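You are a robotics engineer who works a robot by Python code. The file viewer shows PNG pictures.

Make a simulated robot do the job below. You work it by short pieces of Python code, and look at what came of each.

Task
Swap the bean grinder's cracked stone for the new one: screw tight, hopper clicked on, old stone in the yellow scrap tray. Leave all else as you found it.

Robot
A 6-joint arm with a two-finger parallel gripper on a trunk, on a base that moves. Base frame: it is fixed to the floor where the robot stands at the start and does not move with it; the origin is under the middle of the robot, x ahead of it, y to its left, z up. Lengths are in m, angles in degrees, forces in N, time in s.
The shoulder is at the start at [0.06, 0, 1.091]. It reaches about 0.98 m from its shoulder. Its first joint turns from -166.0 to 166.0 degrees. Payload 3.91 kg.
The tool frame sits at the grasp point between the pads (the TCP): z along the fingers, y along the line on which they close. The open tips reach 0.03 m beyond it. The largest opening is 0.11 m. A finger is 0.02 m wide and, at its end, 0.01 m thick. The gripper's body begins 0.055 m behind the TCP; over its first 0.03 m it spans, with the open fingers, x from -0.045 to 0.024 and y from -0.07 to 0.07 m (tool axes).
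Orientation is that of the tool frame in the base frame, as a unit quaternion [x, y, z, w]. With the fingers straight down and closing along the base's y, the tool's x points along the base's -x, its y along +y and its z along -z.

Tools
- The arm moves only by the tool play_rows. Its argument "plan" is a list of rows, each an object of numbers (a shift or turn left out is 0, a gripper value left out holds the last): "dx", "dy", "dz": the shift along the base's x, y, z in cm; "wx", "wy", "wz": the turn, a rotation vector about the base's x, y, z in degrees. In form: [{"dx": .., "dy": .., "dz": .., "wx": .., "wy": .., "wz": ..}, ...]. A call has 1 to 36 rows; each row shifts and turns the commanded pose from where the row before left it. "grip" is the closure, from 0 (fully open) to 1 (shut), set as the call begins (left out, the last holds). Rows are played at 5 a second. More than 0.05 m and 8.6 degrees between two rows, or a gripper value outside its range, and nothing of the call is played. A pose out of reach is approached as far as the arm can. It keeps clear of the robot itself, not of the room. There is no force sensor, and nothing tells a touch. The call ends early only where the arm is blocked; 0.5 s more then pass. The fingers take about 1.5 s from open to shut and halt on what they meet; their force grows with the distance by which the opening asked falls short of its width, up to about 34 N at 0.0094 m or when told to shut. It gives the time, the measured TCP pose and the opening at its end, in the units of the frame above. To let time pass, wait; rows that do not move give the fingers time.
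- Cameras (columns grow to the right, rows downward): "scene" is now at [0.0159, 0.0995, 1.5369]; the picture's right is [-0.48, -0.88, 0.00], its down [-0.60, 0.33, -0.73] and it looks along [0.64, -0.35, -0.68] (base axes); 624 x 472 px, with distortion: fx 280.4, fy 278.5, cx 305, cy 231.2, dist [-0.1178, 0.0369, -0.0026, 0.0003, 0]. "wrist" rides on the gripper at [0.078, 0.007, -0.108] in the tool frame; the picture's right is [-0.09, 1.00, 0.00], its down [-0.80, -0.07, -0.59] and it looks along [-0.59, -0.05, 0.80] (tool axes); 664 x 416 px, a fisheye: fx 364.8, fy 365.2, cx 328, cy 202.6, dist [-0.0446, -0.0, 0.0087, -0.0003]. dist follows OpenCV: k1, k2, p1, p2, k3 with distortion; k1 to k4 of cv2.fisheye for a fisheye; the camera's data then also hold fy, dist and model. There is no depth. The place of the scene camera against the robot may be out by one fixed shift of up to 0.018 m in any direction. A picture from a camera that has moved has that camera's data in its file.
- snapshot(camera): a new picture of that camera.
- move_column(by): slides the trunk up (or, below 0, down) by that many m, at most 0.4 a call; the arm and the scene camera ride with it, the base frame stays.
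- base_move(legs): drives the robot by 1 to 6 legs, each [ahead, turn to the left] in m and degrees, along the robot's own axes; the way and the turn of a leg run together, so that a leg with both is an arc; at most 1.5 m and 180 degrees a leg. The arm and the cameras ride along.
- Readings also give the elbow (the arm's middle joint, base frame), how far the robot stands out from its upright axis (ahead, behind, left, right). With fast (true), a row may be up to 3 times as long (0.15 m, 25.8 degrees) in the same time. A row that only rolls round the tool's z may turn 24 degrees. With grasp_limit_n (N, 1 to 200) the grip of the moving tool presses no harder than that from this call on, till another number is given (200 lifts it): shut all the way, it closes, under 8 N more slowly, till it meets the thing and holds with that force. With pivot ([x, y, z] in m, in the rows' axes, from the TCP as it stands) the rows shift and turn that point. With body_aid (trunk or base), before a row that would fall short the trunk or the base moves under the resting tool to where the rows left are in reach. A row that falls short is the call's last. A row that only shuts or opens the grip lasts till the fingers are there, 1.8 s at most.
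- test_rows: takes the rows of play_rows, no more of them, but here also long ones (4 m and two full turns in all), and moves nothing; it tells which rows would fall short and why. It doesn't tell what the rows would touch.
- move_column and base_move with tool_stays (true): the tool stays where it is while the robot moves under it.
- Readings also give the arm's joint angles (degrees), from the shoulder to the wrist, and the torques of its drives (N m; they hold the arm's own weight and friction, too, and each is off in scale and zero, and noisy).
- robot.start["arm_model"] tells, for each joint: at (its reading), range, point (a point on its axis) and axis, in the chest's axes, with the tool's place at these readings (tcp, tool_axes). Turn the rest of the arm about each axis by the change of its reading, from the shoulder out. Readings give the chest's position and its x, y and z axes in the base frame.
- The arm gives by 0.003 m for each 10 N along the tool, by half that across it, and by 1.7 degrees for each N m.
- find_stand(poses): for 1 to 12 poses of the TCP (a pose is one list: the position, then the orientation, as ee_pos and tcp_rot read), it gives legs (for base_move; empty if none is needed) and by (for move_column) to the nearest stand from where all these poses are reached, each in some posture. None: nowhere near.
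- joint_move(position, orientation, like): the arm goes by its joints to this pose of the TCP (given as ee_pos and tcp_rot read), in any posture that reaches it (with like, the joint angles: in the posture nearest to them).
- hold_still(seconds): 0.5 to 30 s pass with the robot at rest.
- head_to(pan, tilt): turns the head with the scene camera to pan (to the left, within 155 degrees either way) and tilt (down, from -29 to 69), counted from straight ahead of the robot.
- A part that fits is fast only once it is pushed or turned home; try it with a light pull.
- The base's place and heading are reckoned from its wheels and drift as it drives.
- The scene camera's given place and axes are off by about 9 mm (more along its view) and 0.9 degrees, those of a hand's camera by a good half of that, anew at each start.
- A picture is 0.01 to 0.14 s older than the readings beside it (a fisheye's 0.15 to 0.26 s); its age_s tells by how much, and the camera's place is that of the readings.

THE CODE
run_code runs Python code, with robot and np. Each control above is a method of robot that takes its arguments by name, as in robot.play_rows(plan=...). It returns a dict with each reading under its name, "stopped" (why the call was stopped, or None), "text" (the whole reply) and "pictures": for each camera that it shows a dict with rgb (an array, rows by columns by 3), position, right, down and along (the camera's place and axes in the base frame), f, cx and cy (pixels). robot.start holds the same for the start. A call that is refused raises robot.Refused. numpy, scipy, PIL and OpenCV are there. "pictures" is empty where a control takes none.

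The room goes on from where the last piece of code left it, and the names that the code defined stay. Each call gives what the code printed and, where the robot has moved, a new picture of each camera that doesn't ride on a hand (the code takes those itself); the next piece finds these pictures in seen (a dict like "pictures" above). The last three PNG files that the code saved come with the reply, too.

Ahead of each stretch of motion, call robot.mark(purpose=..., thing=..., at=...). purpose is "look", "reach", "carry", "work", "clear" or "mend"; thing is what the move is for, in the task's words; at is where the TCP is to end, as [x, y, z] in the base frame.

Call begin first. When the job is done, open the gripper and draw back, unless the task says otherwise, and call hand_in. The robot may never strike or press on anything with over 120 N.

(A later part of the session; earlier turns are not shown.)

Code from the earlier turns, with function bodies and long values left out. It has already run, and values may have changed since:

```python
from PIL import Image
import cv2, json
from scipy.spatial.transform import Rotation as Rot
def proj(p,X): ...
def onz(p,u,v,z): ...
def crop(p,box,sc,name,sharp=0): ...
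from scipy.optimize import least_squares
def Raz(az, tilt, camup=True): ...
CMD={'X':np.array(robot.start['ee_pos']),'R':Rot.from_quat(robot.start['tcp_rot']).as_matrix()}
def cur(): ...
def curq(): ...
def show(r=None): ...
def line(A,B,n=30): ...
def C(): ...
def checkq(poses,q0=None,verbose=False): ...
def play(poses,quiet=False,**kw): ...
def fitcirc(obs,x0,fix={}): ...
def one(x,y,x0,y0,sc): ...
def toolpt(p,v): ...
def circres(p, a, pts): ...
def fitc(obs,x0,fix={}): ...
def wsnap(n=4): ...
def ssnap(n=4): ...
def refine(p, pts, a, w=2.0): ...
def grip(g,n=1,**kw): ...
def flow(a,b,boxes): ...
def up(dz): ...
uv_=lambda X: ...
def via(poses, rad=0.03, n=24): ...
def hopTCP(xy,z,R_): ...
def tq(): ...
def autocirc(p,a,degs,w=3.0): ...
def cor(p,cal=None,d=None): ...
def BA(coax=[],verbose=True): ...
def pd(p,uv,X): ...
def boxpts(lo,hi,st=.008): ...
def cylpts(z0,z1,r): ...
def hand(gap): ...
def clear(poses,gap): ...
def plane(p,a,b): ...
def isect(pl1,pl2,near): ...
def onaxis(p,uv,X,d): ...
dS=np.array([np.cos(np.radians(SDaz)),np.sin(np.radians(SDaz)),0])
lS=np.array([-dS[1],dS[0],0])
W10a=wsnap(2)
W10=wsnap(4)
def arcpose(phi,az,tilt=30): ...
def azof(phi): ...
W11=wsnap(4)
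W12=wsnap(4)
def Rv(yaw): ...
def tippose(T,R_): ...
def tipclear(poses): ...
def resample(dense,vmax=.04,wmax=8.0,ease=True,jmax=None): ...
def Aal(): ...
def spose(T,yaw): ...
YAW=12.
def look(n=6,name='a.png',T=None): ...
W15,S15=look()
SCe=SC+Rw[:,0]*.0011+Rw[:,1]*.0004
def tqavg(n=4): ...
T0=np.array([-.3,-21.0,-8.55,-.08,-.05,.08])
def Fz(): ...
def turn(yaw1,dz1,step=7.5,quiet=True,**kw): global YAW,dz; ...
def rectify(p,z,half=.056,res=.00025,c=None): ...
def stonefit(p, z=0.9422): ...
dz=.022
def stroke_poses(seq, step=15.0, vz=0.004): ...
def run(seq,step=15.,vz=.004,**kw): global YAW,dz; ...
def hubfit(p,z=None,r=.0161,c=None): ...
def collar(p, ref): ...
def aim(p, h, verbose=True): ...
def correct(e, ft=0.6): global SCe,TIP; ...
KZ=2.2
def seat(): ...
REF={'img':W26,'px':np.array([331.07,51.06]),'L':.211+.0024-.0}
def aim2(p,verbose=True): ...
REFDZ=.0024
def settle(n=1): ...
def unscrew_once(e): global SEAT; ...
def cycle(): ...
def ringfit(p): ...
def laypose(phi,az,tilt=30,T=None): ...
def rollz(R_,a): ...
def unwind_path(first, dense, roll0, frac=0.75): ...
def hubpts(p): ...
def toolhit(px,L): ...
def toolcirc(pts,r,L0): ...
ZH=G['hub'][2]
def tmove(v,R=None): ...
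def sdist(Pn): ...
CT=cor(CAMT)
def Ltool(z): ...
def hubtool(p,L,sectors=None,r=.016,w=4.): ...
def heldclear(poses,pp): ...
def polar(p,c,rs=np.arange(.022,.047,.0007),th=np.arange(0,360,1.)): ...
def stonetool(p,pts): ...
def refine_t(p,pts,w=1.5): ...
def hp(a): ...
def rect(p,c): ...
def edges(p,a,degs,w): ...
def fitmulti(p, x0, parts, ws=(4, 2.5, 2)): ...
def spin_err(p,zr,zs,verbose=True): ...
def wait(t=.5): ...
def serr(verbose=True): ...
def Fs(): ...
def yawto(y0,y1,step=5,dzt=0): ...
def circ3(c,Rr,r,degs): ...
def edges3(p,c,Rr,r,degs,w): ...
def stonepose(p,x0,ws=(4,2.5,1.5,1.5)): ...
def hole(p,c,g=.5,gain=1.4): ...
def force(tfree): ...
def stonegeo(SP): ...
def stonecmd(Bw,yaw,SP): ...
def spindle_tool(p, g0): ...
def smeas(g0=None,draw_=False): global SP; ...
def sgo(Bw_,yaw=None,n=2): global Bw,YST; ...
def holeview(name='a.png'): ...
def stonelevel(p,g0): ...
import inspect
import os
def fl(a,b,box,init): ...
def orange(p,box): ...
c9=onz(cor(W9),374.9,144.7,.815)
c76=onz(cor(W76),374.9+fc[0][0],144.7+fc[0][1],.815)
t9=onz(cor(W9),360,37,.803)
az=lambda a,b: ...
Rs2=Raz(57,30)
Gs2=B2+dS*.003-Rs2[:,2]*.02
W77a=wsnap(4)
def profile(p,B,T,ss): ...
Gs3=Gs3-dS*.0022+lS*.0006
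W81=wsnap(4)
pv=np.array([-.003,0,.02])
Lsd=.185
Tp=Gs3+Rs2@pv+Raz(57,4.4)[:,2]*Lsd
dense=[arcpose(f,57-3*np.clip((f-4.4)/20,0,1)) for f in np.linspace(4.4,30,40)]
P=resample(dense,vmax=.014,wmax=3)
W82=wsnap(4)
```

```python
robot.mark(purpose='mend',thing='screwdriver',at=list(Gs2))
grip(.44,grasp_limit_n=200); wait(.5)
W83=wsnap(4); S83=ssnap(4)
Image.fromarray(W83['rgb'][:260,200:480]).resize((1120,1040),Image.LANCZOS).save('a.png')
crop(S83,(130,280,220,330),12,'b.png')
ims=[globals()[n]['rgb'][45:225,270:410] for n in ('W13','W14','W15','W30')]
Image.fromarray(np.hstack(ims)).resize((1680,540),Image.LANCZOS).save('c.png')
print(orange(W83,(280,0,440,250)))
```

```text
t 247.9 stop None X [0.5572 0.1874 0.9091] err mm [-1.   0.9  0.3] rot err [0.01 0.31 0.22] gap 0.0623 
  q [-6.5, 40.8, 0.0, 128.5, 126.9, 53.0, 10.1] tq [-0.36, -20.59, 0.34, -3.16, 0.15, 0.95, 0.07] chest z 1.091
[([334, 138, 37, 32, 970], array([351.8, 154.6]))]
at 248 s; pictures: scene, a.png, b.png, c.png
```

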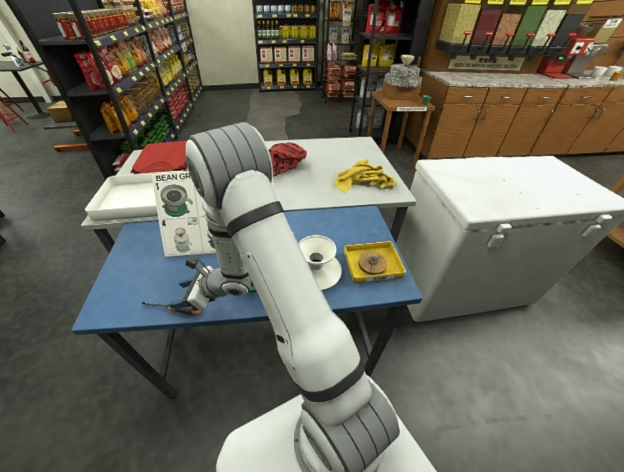

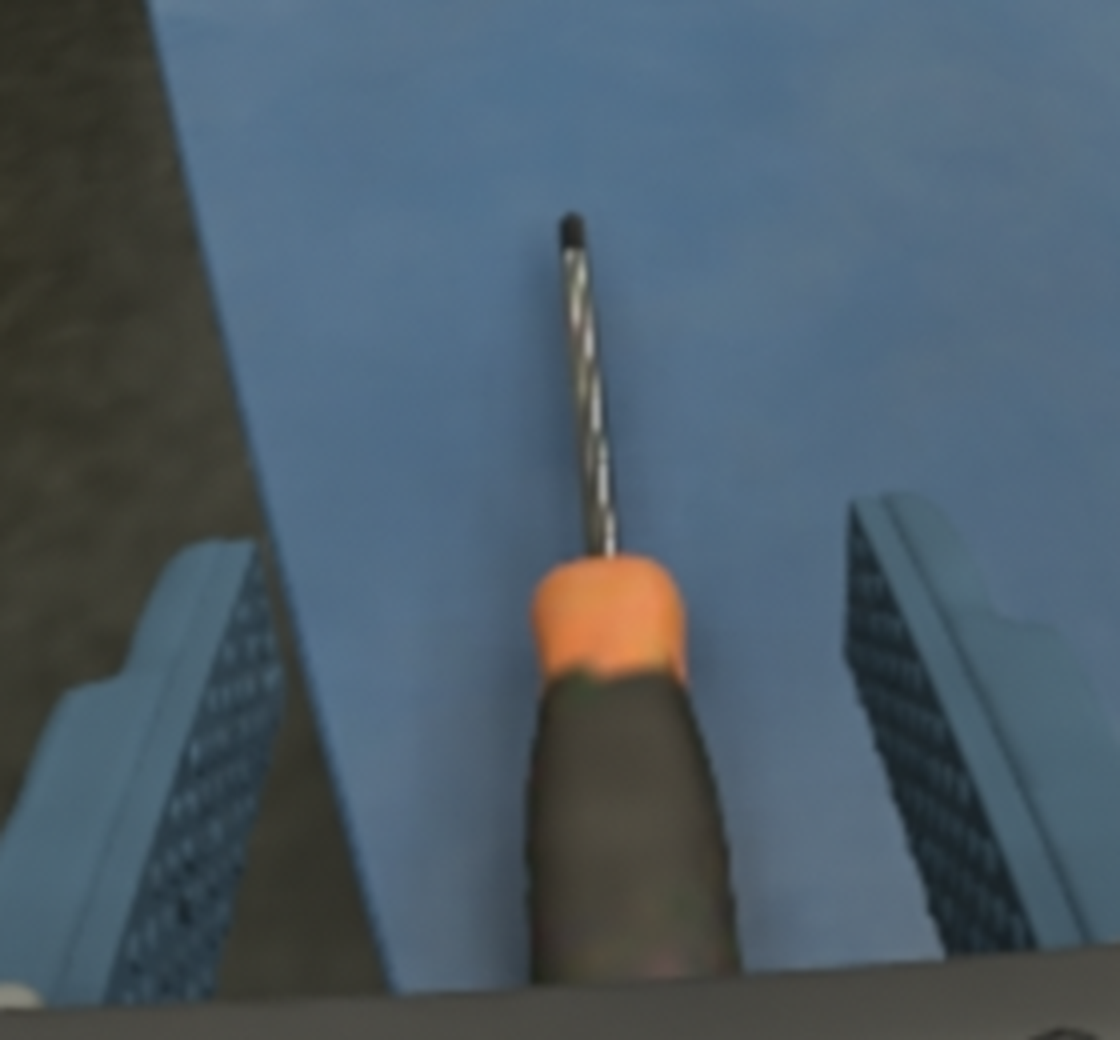

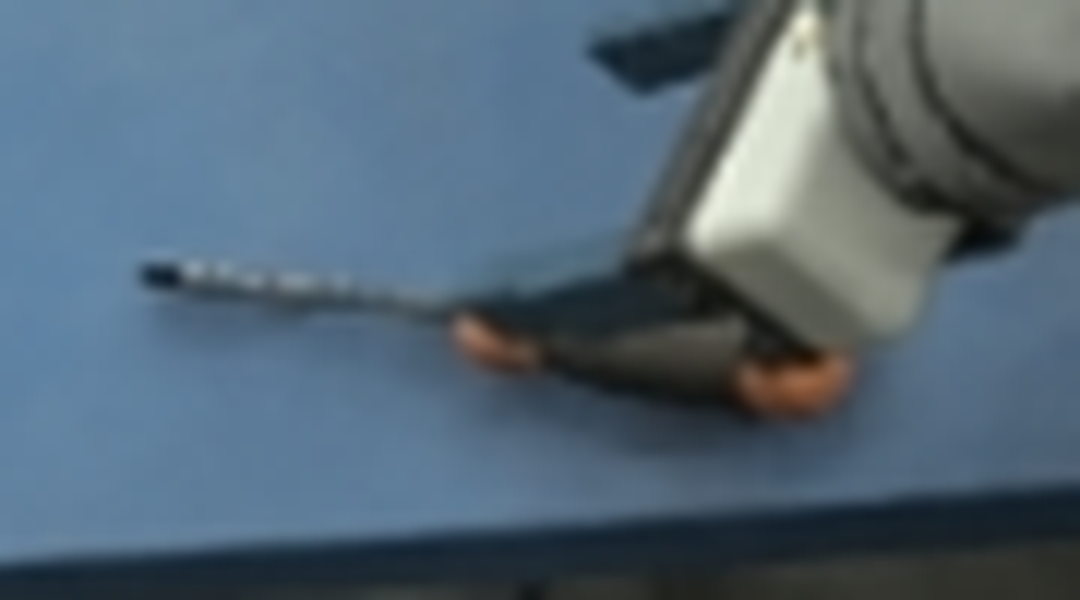

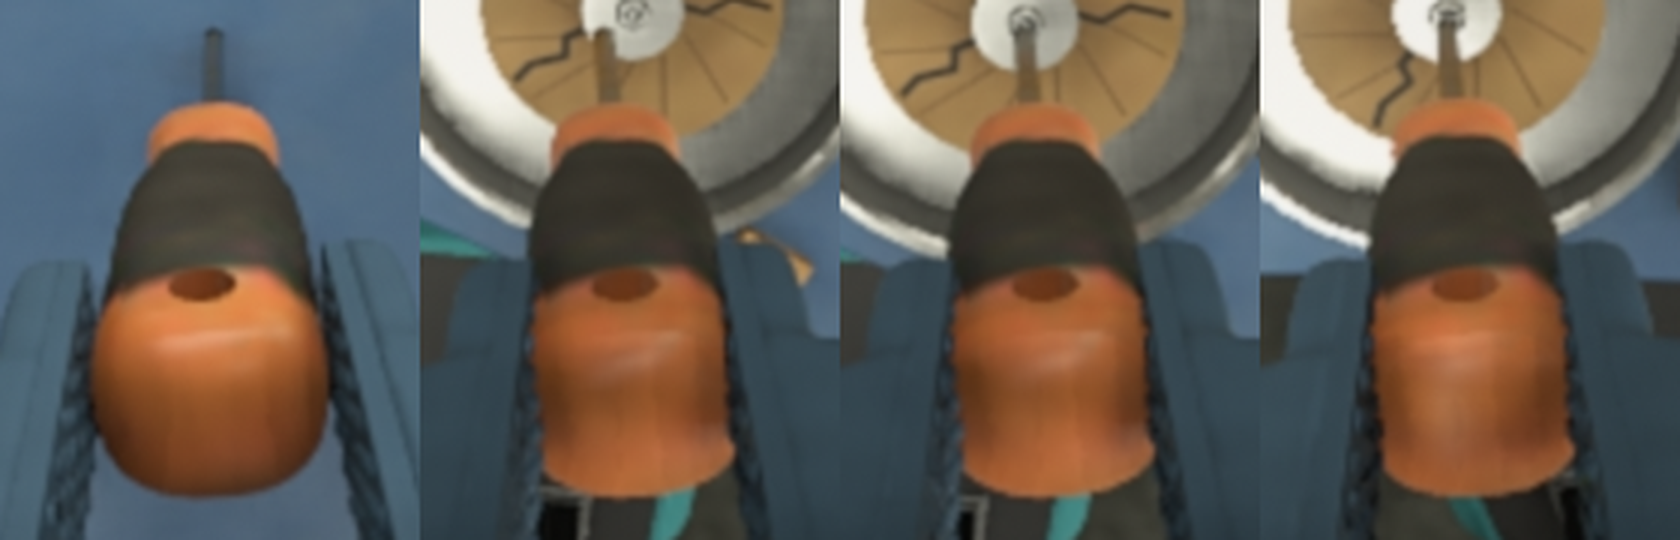

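```python
c83=onz(cor(W83),351.8,154.6,.815); t83=onz(cor(W83),343,53.7,.803); azS=az(c83,t83); print(c83,t83,azS,np.linalg.norm(t83-c83),np.linalg.norm(t9-c9))
d2=np.array([np.cos(np.radians(azS)),np.sin(np.radians(azS)),0]); l2=np.array([-d2[1],d2[0],0])
B3=c83-d2*.0775; B3[2]=.817; print(B3, 'second try was', c76-.0775*Raz(57.1,0)[:,2])
Rs3=Raz(azS,30); G4=B3+d2*(.003+.003)-Rs3[:,2]*.02; G4[2]=.8288; print(G4)
dense=via([C(),(G4+[0,0,.025],Rs3),(G4,Rs3)],[.02])
P=resample(dense,vmax=.025); checkq(P); clear(P,.062)
play(P+[P[-1]]*2,grip=.48)
W84=wsnap(4); flow(W10a,W84,{'collar':(305,15,365,60),'bulb':(302,130,385,210)})
Image.fromarray(np.hstack([W10a['rgb'][:260,200:480],W77a['rgb'][:260,200:480],W84['rgb'][:260,200:480]])).resize((1680,520),Image.LANCZOS).save('a.png')
```

```text
[0.6037 0.2403 0.815 ] [0.6696 0.3314 0.803 ] 54.11260656139596 0.11305477692921584 0.11147014462527538
[0.5582 0.1775 0.817 ] second try was [0.5637 0.1776 0.815 ]
[0.5516 0.1683 0.8288]
n 6 joint margin 18.8 ik err 0.0 max step [0.9 3.1 0.8 0.5 1.6 2.3] end [ -3.7  53.2 125.5 129.   59.2   1.1]
{'table': (0.0061, 'fing', 5), 'grinder': (0.0276, 'palm', 2), 'hopper': (0.1953, 'wrist', 5), 'card': (0.1875, 'fing', 5), 'spout': (0.1402, 'wrist', 5)}
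t 250.2 stop None X [0.5499 0.1685 0.8277] err mm [-1.7  0.2 -1.1] rot err [-0.01  0.25 -0.1 ] gap 0.0569 
  q [-3.8, 53.2, 0.0, 125.8, 129.2, 59.1, 1.2] tq [-0.08, -23.17, 0.42, -1.4, -0.04, 0.89, 0.12] chest z 1.091
collar [2.85 7.43] 0.99
bulb [ 3.53 14.  ] 0.992
at 250 s; pictures: scene, a.png
```

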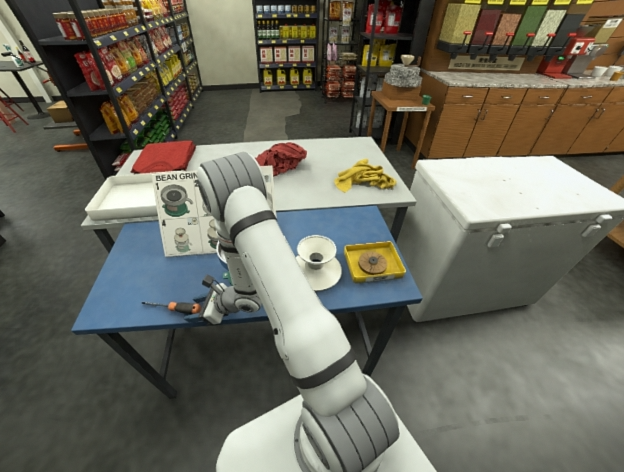

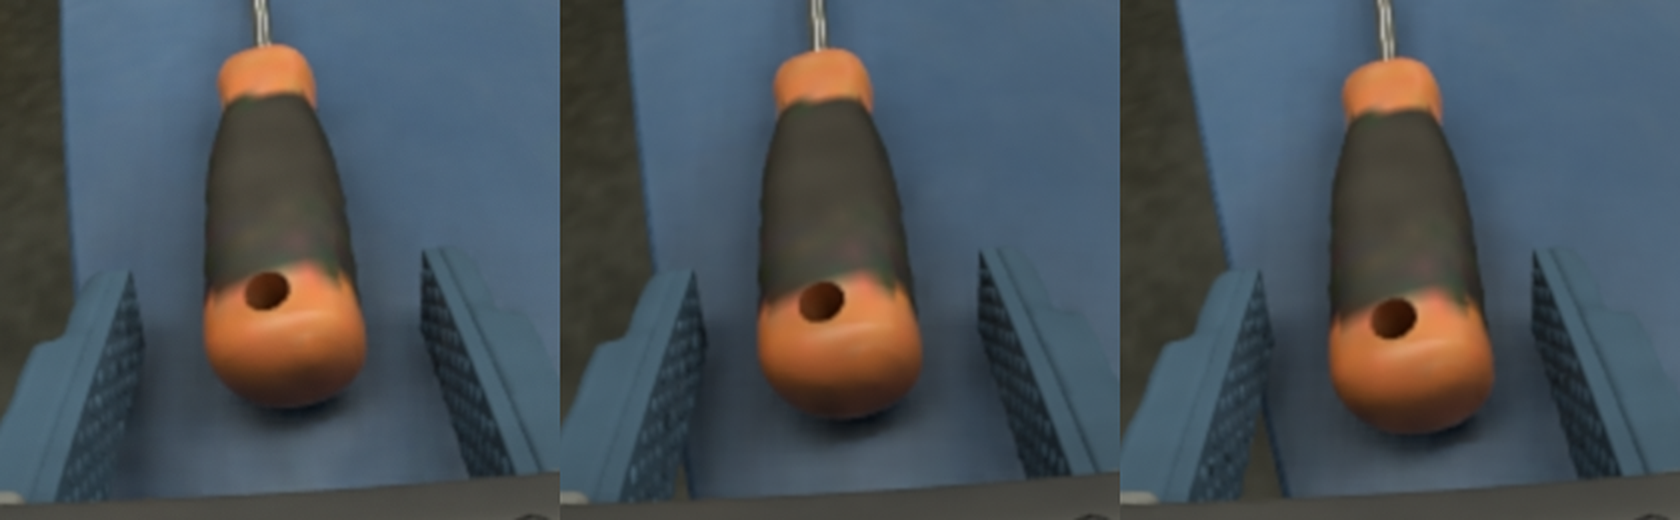

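```python
G4=G4-l2*.0012
play([(G4,Rs3)],quiet=True)
grip(1.0,grasp_limit_n=2.6)
W85a=wsnap(2)
pv=np.array([0,0,.022]); Lsd=.178; Tp=G4+Rs3@pv+Raz(azS,4.4)[:,2]*Lsd; print(Tp)
dense=[arcpose(f,azS) for f in np.linspace(4.4,13,20)]
P=resample(dense,vmax=.009,wmax=3); checkq(P); clear(P,.034)
play(P+[P[-1]]*2)
W85=wsnap(4)
Image.fromarray(np.hstack([W85a['rgb'][:260,200:480],W85['rgb'][:260,200:480],W11['rgb'][:260,200:480]])).resize((1680,520),Image.LANCZOS).save('a.png')
```

```text
t 253.1 stop None X [0.5506 0.1689 0.8286] err mm [-2.   1.3 -0.2] rot err [-0.07  0.51 -0.18] gap 0.0334 
  q [-3.8, 53.1, 0.0, 125.6, 129.1, 59.0, 1.5] tq [-0.78, -22.53, 0.33, -1.6, 0.09, 1.03, 0.05] chest z 1.091
[0.6678 0.3268 0.8041]
n 5 joint margin 20.4 ik err 0.0 max step [0.2 1.3 0.4 0.3 0.6 0.9] end [ -4.   49.2 126.6 127.9  57.4   3.8]
{'table': (0.0092, 'fing', 0), 'grinder': (0.0265, 'palm', 4), 'hopper': (0.1948, 'wrist', 0), 'card': (0.1972, 'palm', 0), 'spout': (0.1393, 'wrist', 0)}
t 255.0 stop None X [0.5549 0.1719 0.8559] err mm [-0.   1.   0.7] rot err [-0.    0.37 -0.16] gap 0.0333 
  q [-4.2, 49.1, 0.0, 126.8, 128.1, 57.2, 4.2] tq [-0.54, -22.6, 0.34, -1.86, 0.14, 1.09, 0.06] chest z 1.091
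at 255 s; pictures: scene, a.png
```

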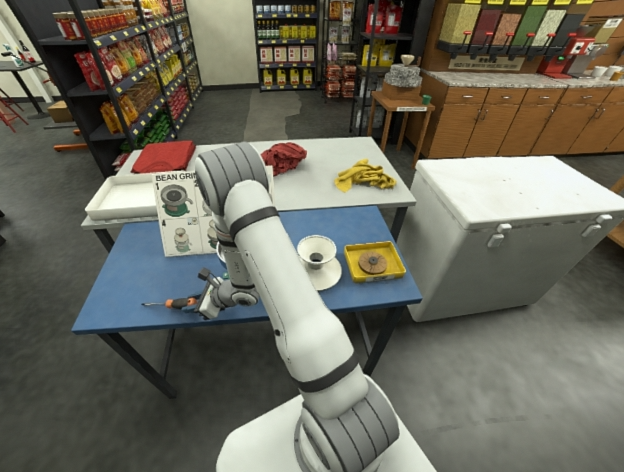

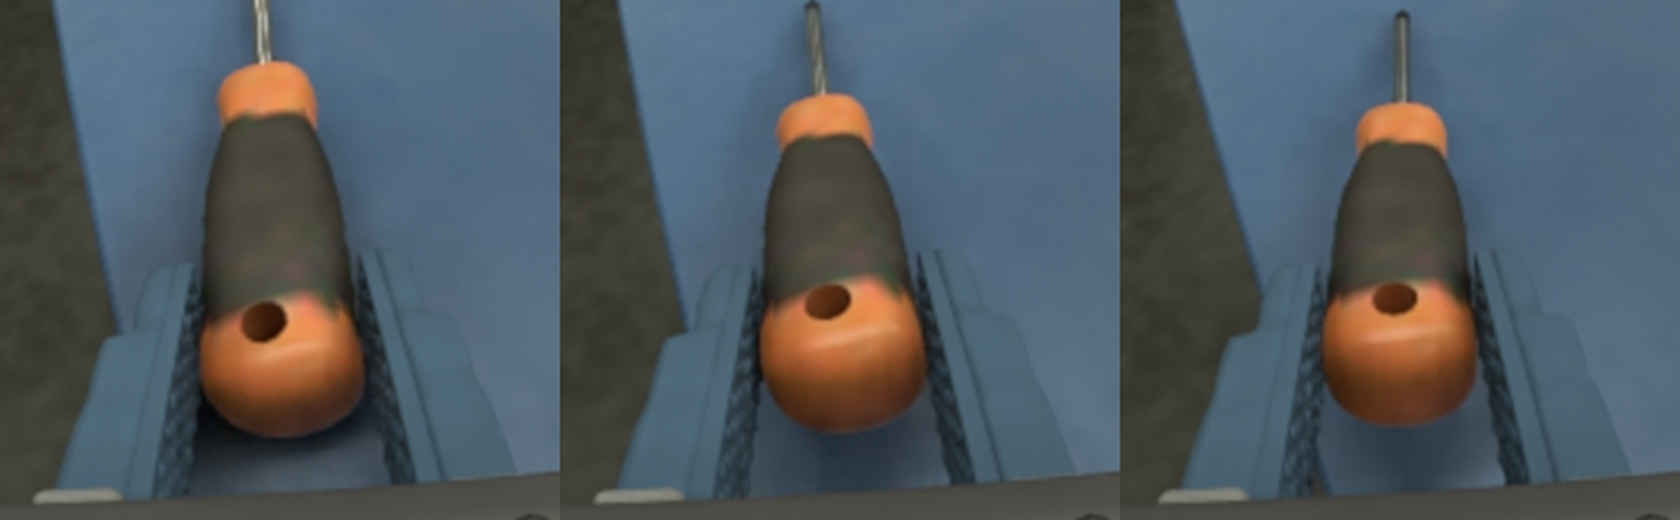

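```python
t85=onz(cor(W85),325.8,1.5,.803); X,R=cur(); tt=R.T@(t85-X); print(t85,tt, 'ref W12',W12['Rt'].T@(onz(cor(W12),341.2,54,.803)-W12['X']))
Tp0_=Tp.copy(); Tn=Tp+l2*(-(tt[1]))*1.15; print(Tn)
dense=[]
for f in np.linspace(13,29,40):
    Tp=Tp0_+(Tn-Tp0_)*np.clip((f-13)/9,0,1); dense.append(arcpose(f,azS))
P=resample(dense,vmax=.01,wmax=3); checkq(P); clear(P,.034)
play(P+[P[-1]]*2)
W86=wsnap(4)
crop(W86,(270,45,410,225),6,'t1.png');crop(W12,(270,45,410,225),6,'t2.png')
Image.fromarray(np.hstack([np.array(Image.open('t2.png')),np.array(Image.open('t1.png'))])).save('a.png');os.remove('t1.png');os.remove('t2.png')
```

```text
[0.6631 0.329  0.803 ] [ 0.0503 -0.0047  0.1915] ref W12 [0.0007 0.0059 0.2067]
[0.6634 0.33   0.8041]
n 8 joint margin 19.3 ik err 0.0 max step [0.5 1.2 0.3 0.3 0.8 1.1] end [ -6.5  42.3 127.5 127.2  53.5   9.3]
{'table': (0.0353, 'fing', 0), 'grinder': (0.0265, 'palm', 0), 'hopper': (0.2029, 'wrist', 0), 'card': (0.2089, 'palm', 0), 'spout': (0.1445, 'wrist', 0)}
t 257.1 stop None X [0.5607 0.1903 0.9028] err mm [-0.3  1.9  1.4] rot err [0.2  0.29 0.05] gap 0.0331 
  q [-6.5, 42.2, 0.0, 127.5, 127.2, 53.3, 9.8] tq [-0.06, -21.2, 0.37, -2.81, 0.05, 1.17, 0.08] chest z 1.091
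at 257 s; pictures: scene, a.png
```

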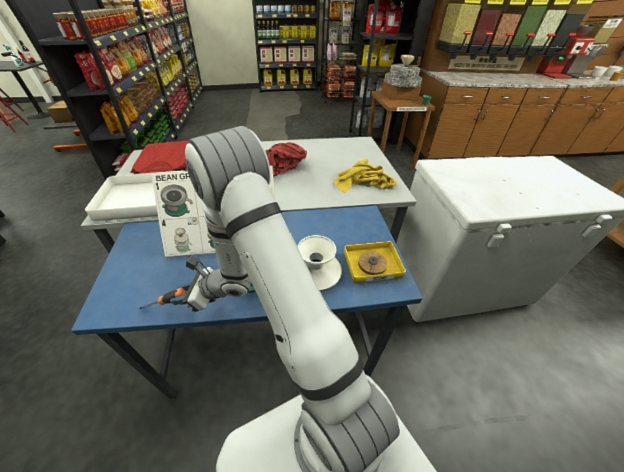

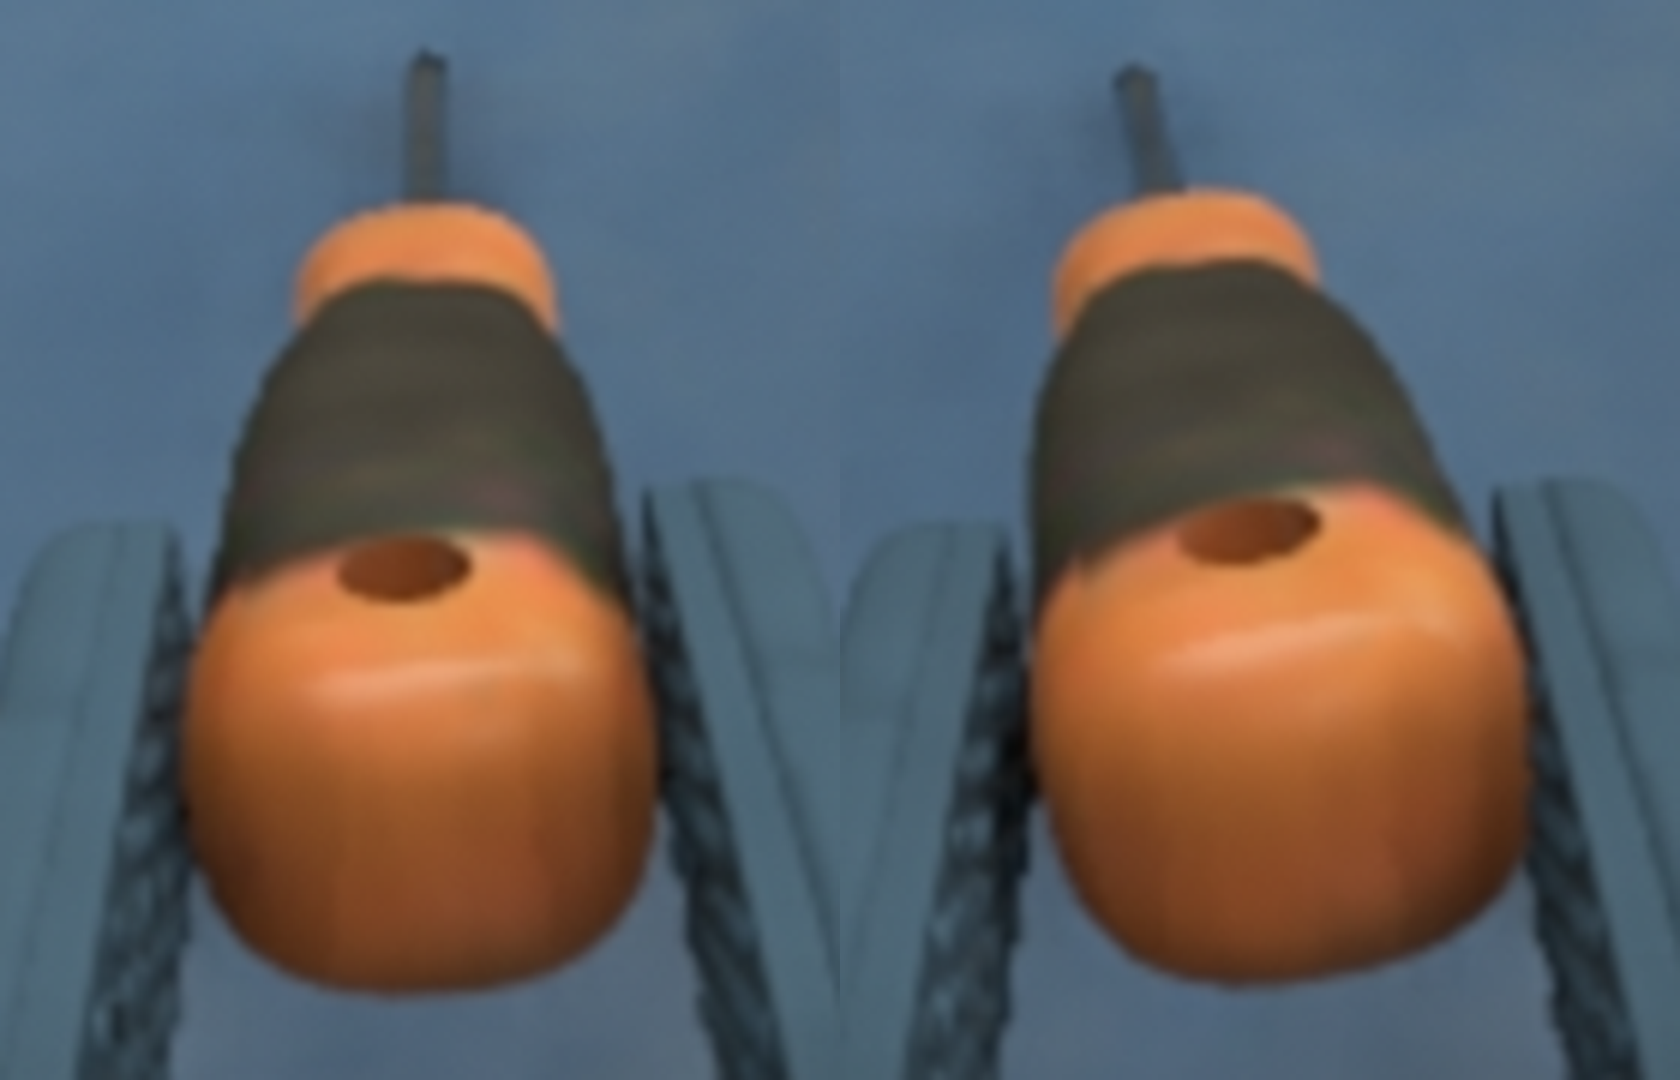

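```python
grip(1.0,grasp_limit_n=200); wait(.5); show()
W87=wsnap(4); S87=ssnap(4)
crop(W87,(270,45,410,225),6,'t1.png');crop(W15,(270,45,410,225),6,'t2.png')
Image.fromarray(np.hstack([np.array(Image.open('t2.png')),np.array(Image.open('t1.png'))])).save('a.png');os.remove('t1.png');os.remove('t2.png')
```

```text
t 257.9 stop None X [0.5606 0.1907 0.9028] err mm [-0.4  2.3  1.4] rot err [ 0.02  0.2  -0.05] gap 0.0319 
  q [-6.6, 42.2, 0.0, 127.6, 127.4, 53.2, 9.5] tq [-0.11, -22.2, 0.41, -3.29, 0.09, 1.09, 0.12] chest z 1.091
t 258.4 stop None X [0.5607 0.1906 0.9029] err mm [-0.3  2.2  1.5] rot err [-0.07  0.16 -0.1 ] gap 0.0319 
  q [-6.6, 42.2, 0.0, 127.6, 127.4, 53.2, 9.5] tq [-0.36, -21.64, 0.43, -2.99, 0.2, 1.2, 0.06] chest z 1.091
at 258 s; pictures: scene, a.png
```

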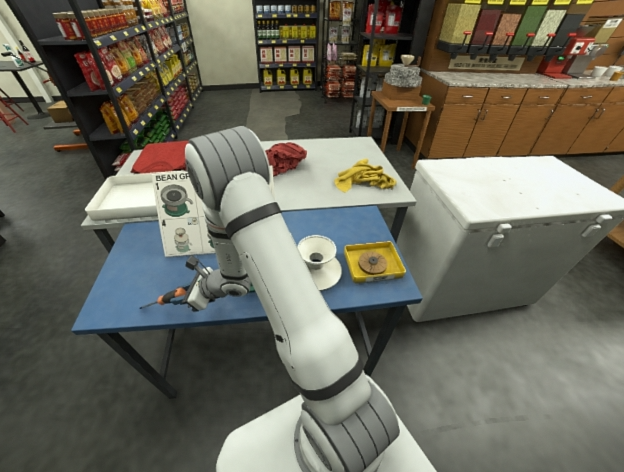

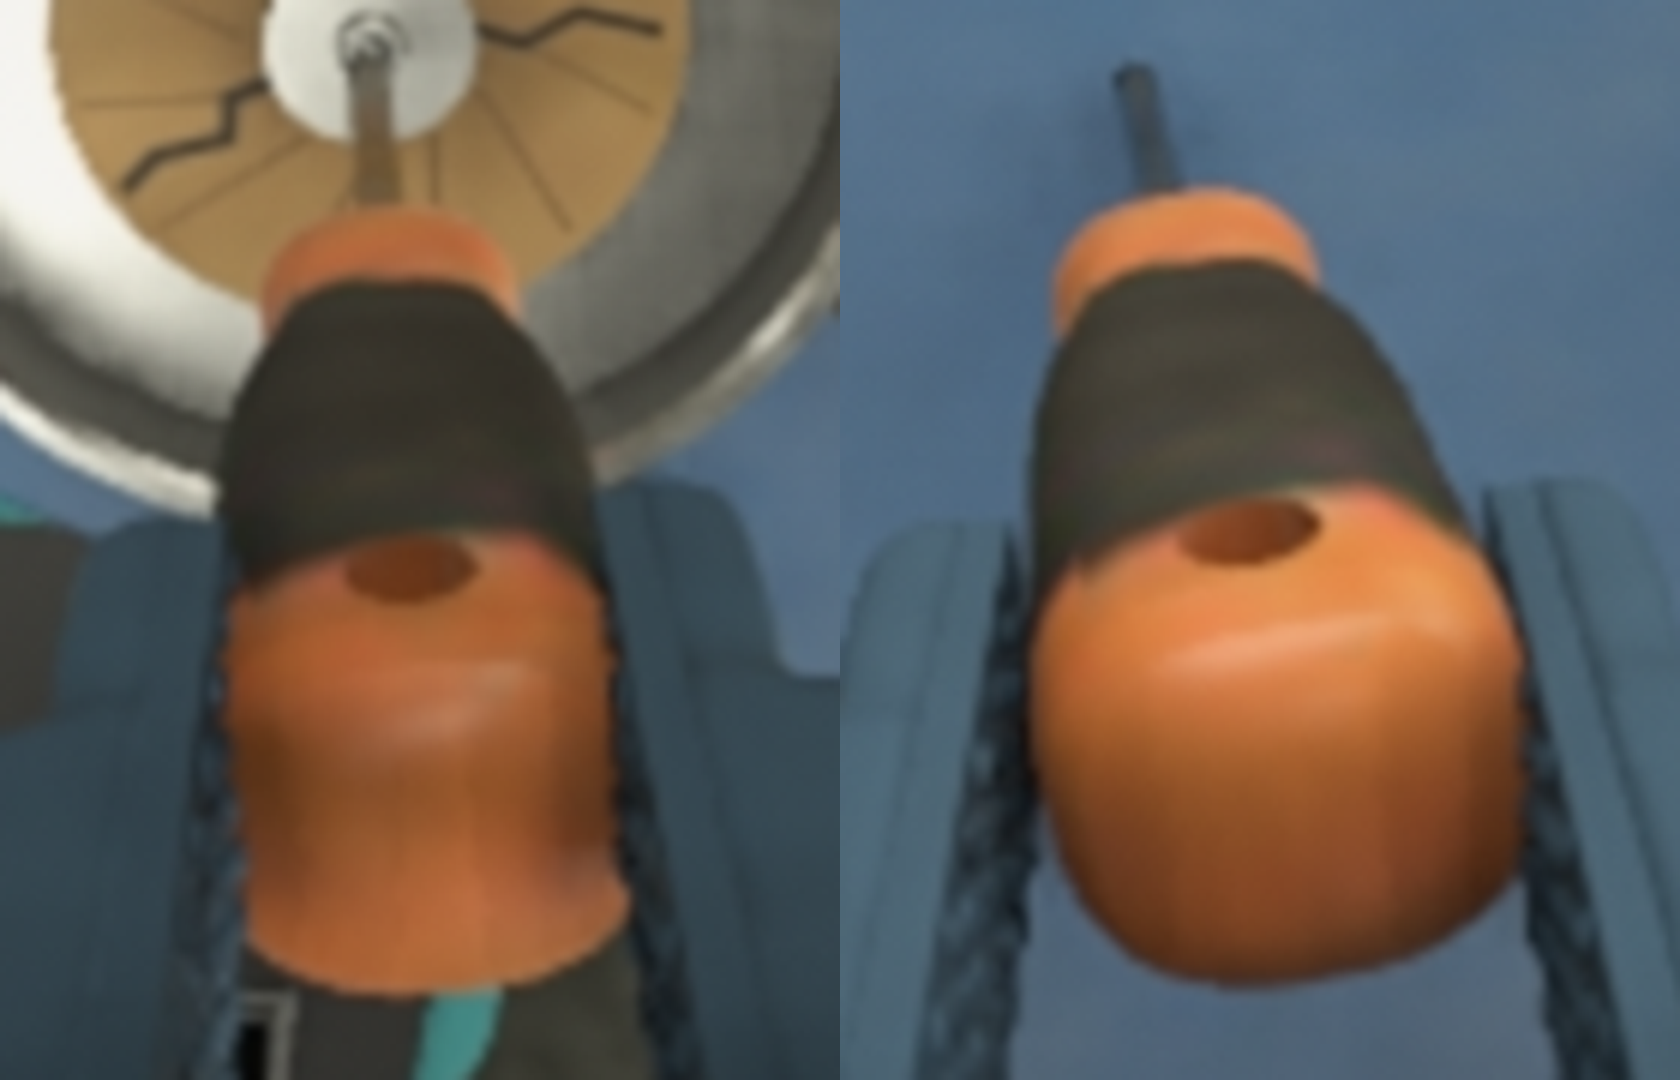

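```python
X,R=cur(); Xm=(X+CMD['X'])/2
t87=R.T@(onz(cor(W87),319.0,56.2,.803)-X); print(t87)
for L in (.2,.202,.204): print(toolhit((319.0,56.2),L))
print('W15 tip',toolhit((331.5,54.5),.207))
# collar: centre of the front collar's outline
print(toolhit((327.5,95),.092),toolhit((335.2,98),.097))
print(SCe,YAW,dz,T0,KZ,REFDZ,{k:v for k,v in REF.items() if k!='img'},ZH)
def axisdraw(p,B,T,name):
    q=dict(CT); q['rgb']=p['rgb']; crop(p,(270,45,410,225),6,name); a=np.array(Image.open(name)).copy(); d=(T-B)/np.linalg.norm(T-B); u=np.cross(d,[0,1,0.]);u/=np.linalg.norm(u);v=np.cross(d,u)
    th=np.linspace(0,2*np.pi,120)
    for s,r in ((-.012,.0135),(-.006,.016),(0,.0166),(.028,.016),(.048,.0155),(.078,.013),(.186,.003)):
        uv=(proj(CT,B+d*s+r*(np.cos(th)[:,None]*u+np.sin(th)[:,None]*v))-[270,45]+.5)*6-.5
        for w_ in uv: cv2.circle(a,(int(w_[0]),int(w_[1])),1,(0,255,0),-1)
    return a
Image.fromarray(np.hstack([axisdraw(W12,np.array([-.001,.001,.018]),np.array([.0007,.0059,.2067]),'a.png'),axisdraw(W87,np.array([.0037,.001,.013]),toolhit((319.0,56.2),.201),'a.png')])).save('a.png')
```

```text
[-0.0002 -0.0127  0.1986]
[ 0.0016 -0.0146  0.2   ]
[ 0.0011 -0.0147  0.202 ]
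[ 0.0007 -0.0149  0.204 ]
W15 tip [ 0.0006 -0.004   0.207 ]
[ 0.0034 -0.0059  0.092 ] [-0.0007 -0.0017  0.097 ]
[ 0.6211 -0.029   0.9565] 345 0.011545454545454546 [ -0.3  -21.    -8.55  -0.08  -0.05   0.08] 2.2 0.0024 {'px': array([331.07,  51.06]), 'L': 0.2134} 0.9524011139698902
at 258 s; pictures: a.png
```

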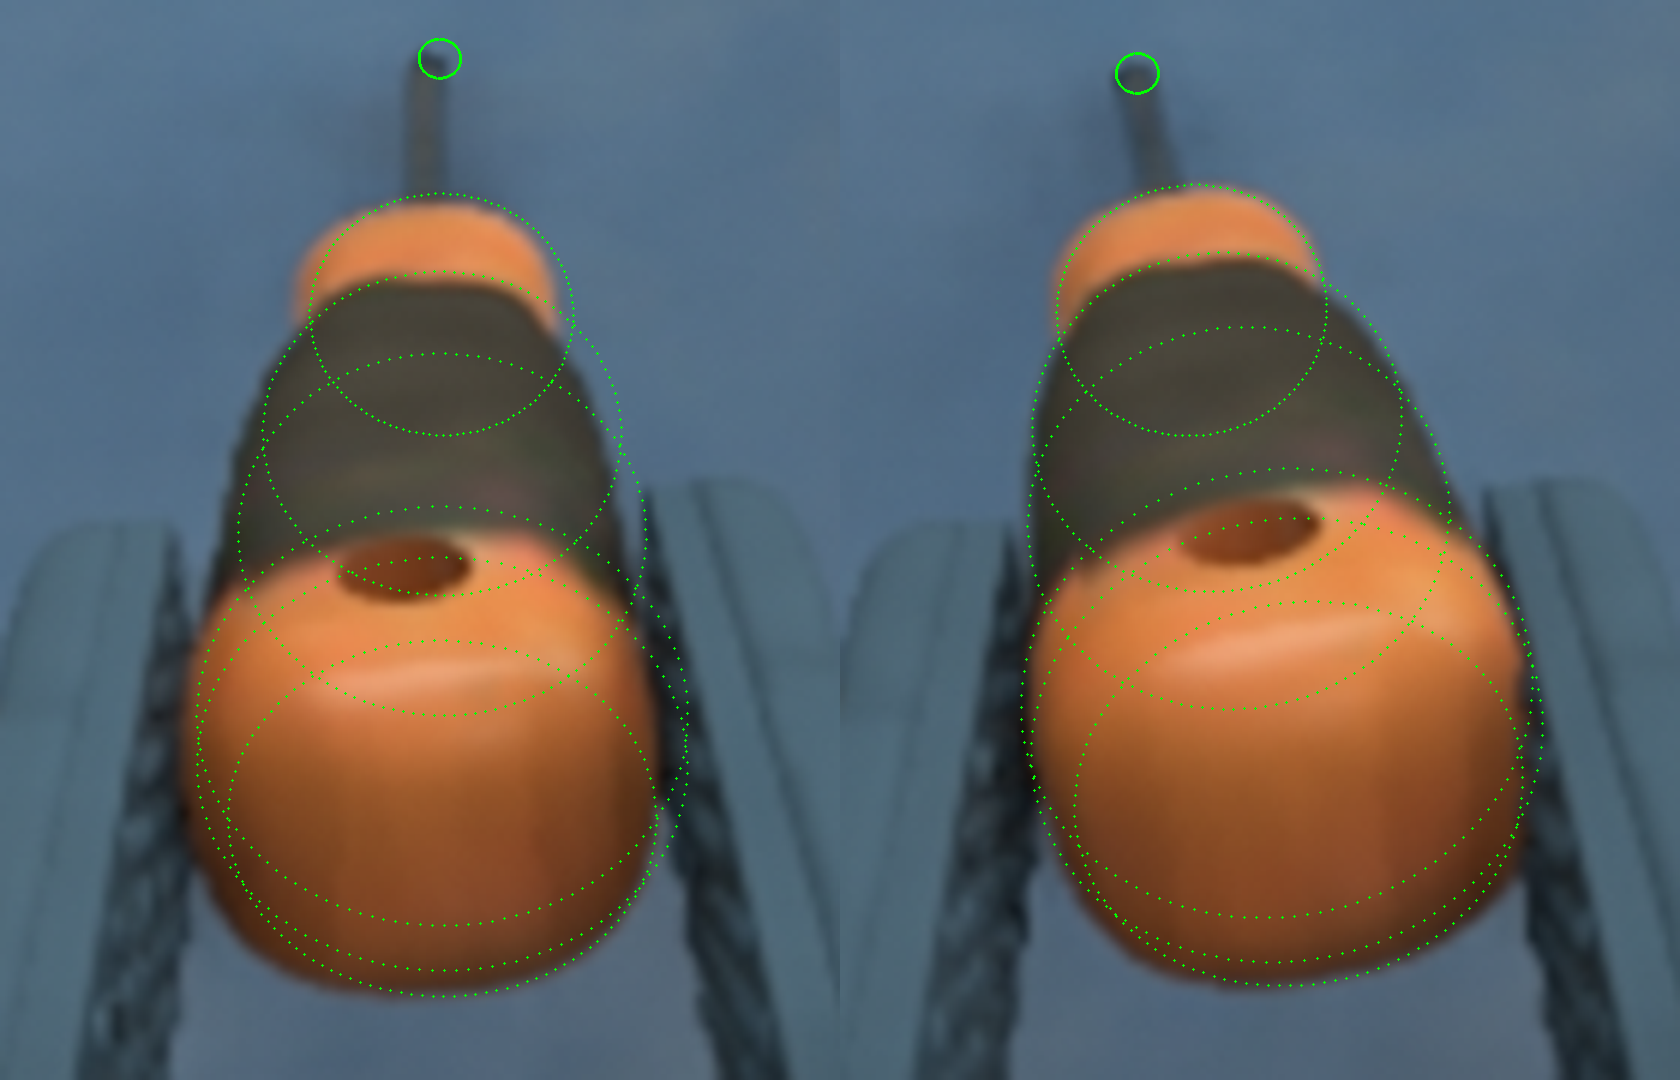

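```python
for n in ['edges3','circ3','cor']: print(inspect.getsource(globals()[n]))
TIP=np.array([.0017,-.0148,.2013]); BULB=np.array([.0037,.001,.013])
SCe=np.array([.6214,-.0284,.9565])
E1=spose(SCe+[0,0,.05],345); E2=spose(SCe+[0,0,.019],345)
dense=via([C(),tippose([.660,.30,.88],Raz(52,40)),tippose([.635,.09,1.02],Raz(25,78)),E1],[.05,.08],n=40)
s=np.r_[0,np.cumsum([np.linalg.norm(b[0]-a[0]) for a,b in zip(dense[:-1],dense[1:])])]; u=np.clip((s/s[-1]-.12)/.88,0,1)
dense=[(X,rollz(R,-360*k)) for (X,R),k in zip(dense,u)]+line(E1,E2,10)[1:]
P=resample(dense,vmax=.035,wmax=15,jmax=14); Q=checkq(P); clear(P,.032); tipclear(P)
for (X,R),q in zip(P,Q): print(np.round(X,3),np.round(X+R@TIP,3),np.round(q))
```

```text
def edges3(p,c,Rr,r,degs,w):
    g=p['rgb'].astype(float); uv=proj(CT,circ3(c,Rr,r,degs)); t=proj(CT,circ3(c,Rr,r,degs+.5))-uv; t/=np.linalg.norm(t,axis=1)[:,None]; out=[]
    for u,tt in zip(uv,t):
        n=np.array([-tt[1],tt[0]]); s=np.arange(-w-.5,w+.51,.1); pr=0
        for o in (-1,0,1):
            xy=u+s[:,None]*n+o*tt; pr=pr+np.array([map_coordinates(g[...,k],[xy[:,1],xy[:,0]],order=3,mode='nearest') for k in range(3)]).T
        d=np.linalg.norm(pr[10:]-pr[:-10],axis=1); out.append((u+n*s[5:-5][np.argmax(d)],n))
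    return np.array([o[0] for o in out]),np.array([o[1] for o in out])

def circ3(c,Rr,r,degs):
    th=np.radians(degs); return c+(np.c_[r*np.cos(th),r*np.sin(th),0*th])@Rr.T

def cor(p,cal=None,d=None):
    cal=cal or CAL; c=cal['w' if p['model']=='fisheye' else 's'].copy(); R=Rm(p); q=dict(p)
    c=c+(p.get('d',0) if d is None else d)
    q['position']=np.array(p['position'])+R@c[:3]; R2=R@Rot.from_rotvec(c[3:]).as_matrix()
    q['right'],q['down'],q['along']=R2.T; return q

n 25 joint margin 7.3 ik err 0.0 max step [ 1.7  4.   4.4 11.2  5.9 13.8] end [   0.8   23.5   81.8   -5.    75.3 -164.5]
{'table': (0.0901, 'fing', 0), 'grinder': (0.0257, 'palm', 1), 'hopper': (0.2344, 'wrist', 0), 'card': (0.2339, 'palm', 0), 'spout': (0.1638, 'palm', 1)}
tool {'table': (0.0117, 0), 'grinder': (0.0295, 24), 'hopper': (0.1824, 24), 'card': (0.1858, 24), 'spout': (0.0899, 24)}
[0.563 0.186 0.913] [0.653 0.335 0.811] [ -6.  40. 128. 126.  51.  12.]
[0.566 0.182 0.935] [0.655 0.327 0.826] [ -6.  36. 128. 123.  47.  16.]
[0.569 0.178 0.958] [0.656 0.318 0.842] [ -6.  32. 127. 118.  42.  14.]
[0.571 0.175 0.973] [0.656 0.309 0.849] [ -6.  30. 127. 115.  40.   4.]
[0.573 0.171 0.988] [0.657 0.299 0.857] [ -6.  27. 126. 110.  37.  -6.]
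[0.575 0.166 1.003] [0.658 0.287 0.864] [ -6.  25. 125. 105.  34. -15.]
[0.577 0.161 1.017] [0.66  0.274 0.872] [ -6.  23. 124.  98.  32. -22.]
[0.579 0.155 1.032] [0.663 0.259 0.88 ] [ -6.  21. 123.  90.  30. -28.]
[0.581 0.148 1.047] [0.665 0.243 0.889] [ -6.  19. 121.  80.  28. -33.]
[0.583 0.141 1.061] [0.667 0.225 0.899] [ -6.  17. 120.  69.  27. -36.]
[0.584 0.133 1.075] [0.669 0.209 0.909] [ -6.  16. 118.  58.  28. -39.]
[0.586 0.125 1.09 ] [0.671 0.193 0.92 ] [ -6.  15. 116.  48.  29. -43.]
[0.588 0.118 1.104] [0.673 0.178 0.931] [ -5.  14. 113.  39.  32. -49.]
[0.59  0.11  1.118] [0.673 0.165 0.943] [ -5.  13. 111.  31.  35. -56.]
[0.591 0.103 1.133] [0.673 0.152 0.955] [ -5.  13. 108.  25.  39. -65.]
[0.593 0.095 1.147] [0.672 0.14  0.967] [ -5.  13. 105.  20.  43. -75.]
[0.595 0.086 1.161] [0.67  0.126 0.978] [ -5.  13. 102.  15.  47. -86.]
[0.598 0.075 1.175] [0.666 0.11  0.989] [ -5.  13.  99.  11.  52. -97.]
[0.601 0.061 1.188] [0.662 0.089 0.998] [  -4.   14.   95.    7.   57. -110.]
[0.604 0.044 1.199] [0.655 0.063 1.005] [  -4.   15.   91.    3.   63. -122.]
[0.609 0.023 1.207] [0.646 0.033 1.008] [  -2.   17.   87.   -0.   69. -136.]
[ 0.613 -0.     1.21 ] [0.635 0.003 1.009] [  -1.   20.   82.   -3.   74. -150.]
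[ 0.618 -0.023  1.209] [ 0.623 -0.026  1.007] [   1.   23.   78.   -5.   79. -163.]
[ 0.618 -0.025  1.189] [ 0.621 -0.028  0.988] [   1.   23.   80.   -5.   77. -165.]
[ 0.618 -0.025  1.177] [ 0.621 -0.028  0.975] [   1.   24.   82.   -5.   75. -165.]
at 258 s; pictures: none, as the robot has not moved
```

```python
robot.mark(purpose='carry',thing='screwdriver',at=list(E2[0]))
play(P+[P[-1]]*2,fast=True); YAW=345; dz=.019
T0=tq().copy(); print(T0)
W88=wsnap(4); S88=ssnap(4)
crop(W88,(250,0,390,140),7,'a.png'); Image.fromarray(W88['rgb']).save('b.png')
flow(W87,W88,{'collar':(308,76,348,92),'hole':(315,120,360,150)})
```

```text
t 263.9 stop None X [ 0.6176 -0.0247  1.1787] err mm [-0.6  0.7  1.4] rot err [ 0.26  0.05 -0.06] gap 0.0317 
  q [0.9, 23.4, 0.0, 81.8, -4.7, 75.5, -164.6] tq [-0.47, -21.94, 0.32, -8.53, -0.1, -0.05, 0.13] chest z 1.091
[ -0.47 -21.94  -8.53  -0.1   -0.05   0.13]
collar [0.67 4.57] 0.558
hole [ 0.58 -3.18] 0.943
at 264 s; pictures: scene, a.png, b.png
```

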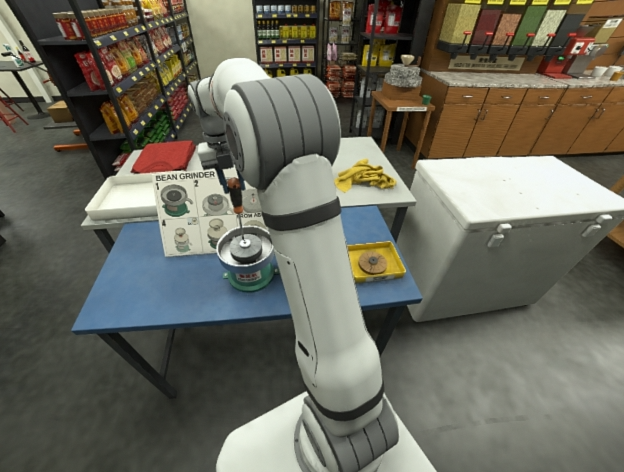

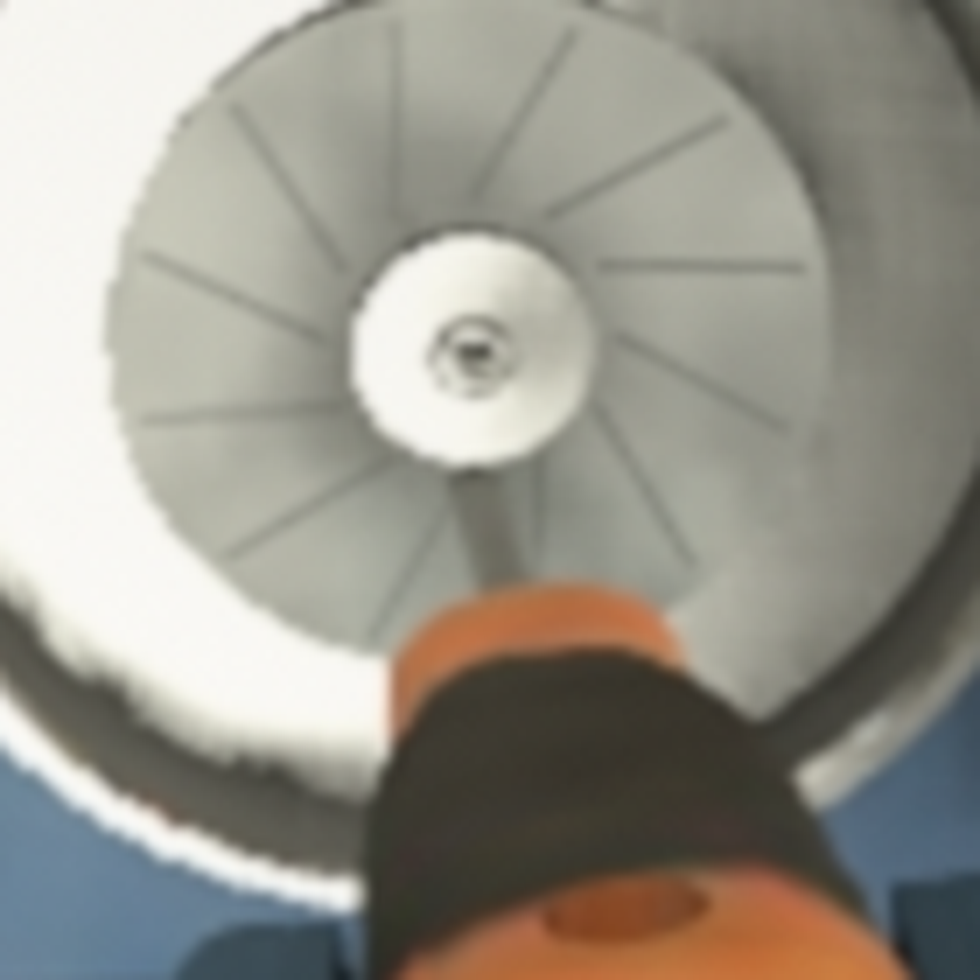

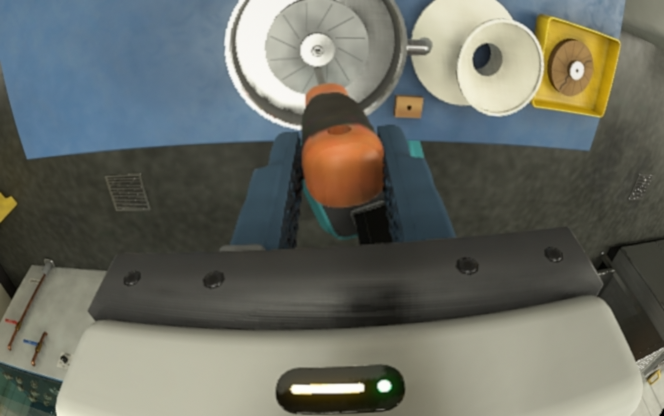

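```python
PIV=BULB+(TIP-BULB)/np.linalg.norm(TIP-BULB)*.015; B87,T87=BULB.copy(),TIP.copy()
def posed(pit,yw):
    Rr=Rot.from_rotvec(np.radians([yw,pit,0])).as_matrix(); return PIV+Rr@(B87-PIV),PIV+Rr@(T87-PIV)
def colpx(B,T):
    d=(T-B)/np.linalg.norm(T-B); u=np.cross([0,1,0.],d);u/=np.linalg.norm(u); return proj(CT,B+d*.074+u*.010)[0]
def collar2(p,ref,box=(300,70,356,102),init=(0,0)):
    f=lambda w:(lambda g:((g[...,0]-g[...,1])/(g.sum(2)+40)).astype(np.float32))(w['rgb'].astype(float))
    x0,y0,x1,y1=box; m=np.array([[1,0,x0+init[0]],[0,1,y0+init[1]]],np.float32)
    c,m=cv2.findTransformECC(f(ref)[y0:y1,x0:x1],np.maximum(f(p),0),m,cv2.MOTION_TRANSLATION,(3,100,1e-5),None,3); return m[:,2]-[x0,y0],c
def sdpose(p,ref,a0,init=(0,0),box=(300,74,356,106)):
    cs,c=collar2(p,ref,box,init); s=least_squares(lambda v:colpx(*posed(*v))-colpx(*posed(*a0))-cs,np.array(a0,float)); return s.x,cs,c
a88,cs,c=sdpose(W88,W87,(0,0),(-1,6),(302,70,356,100)); print(a88,cs,c,posed(*a88),proj(CT,posed(*a88)[1]))
def hub2(p,zt=None,c0=None):
    R=p['Rt']; a=R.T@np.array([0,0,-1.]); zt=(CMD['X'][2]+p['X'][2])/2 if zt is None else zt
    Rr=Rot.from_rotvec(np.cross([0,0,1.],a)).as_matrix()
    x=R.T@(np.array([SCe[0],SCe[1],ZH])-np.r_[CMD['X'][:2],zt]) if c0 is None else c0
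    dg=np.arange(-145,146,6).astype(float); out=[]
    for w_ in (5,3,2):
        e,n=edges3(p,x,Rr,.0159,dg,w_)
        f=lambda v:((proj(CT,circ3(x+Rr@[v[0],v[1],0],Rr,v[2],dg))-e)*n).sum(1)
        s=least_squares(f,[0,0,.0159],x_scale=.002,loss='cauchy',f_scale=.3); x=x+Rr@[s.x[0],s.x[1],0]
    r1=s.x[2]; m1=np.median(np.abs(s.fun)); y=x+a*.01; dg=np.arange(-135,136,4).astype(float)
    dg=dg[proj(CT,circ3(y,Rr,.0493,dg))[:,1]>4]
    for w_ in (2.5,1.5):
        e,n=edges3(p,y,Rr,.0493,dg,w_)
        f=lambda v:((proj(CT,circ3(y+Rr@[v[0],v[1],0],Rr,v[2],dg))-e)*n).sum(1)
        s=least_squares(f,[0,0,.0493],x_scale=.002,loss='cauchy',f_scale=.3); y=y+Rr@[s.x[0],s.x[1],0]
    print('hub',np.round(x*1000,2),round(r1*1000,2),round(m1,2),'stone',np.round((y-a*.01)*1000,2),round(s.x[2]*1000,2),round(np.median(np.abs(s.fun)),2))
    return x,y-a*.01,a
x,y,a=hub2(W88)
for h in (0,.004,.006,.008): print(h,proj(CT,x-a*h))
Image.fromarray(axisdraw(W88,*posed(*a88),'a.png')).save('a.png')
crop(W88,(297,30,337,90),16,'b.png')
```

```text
[-3.2796  0.6859] [-0.7239  5.4899] 0.9383575396619748 (array([0.0046, 0.0012, 0.013 ]), array([-0.0082, -0.0169,  0.2007])) [[317.5357  66.8055]]
hub [  2.22 -17.32 224.96] 15.9 0.1 stone [  2.92 -17.22 224.98] 49.26 0.22
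0 [[316.9569  49.6646]]
0.004 [[317.1311  50.516 ]]
0.006 [[317.2198  50.9493]]
0.008 [[317.3094  51.3876]]
at 264 s; pictures: a.png, b.png
```

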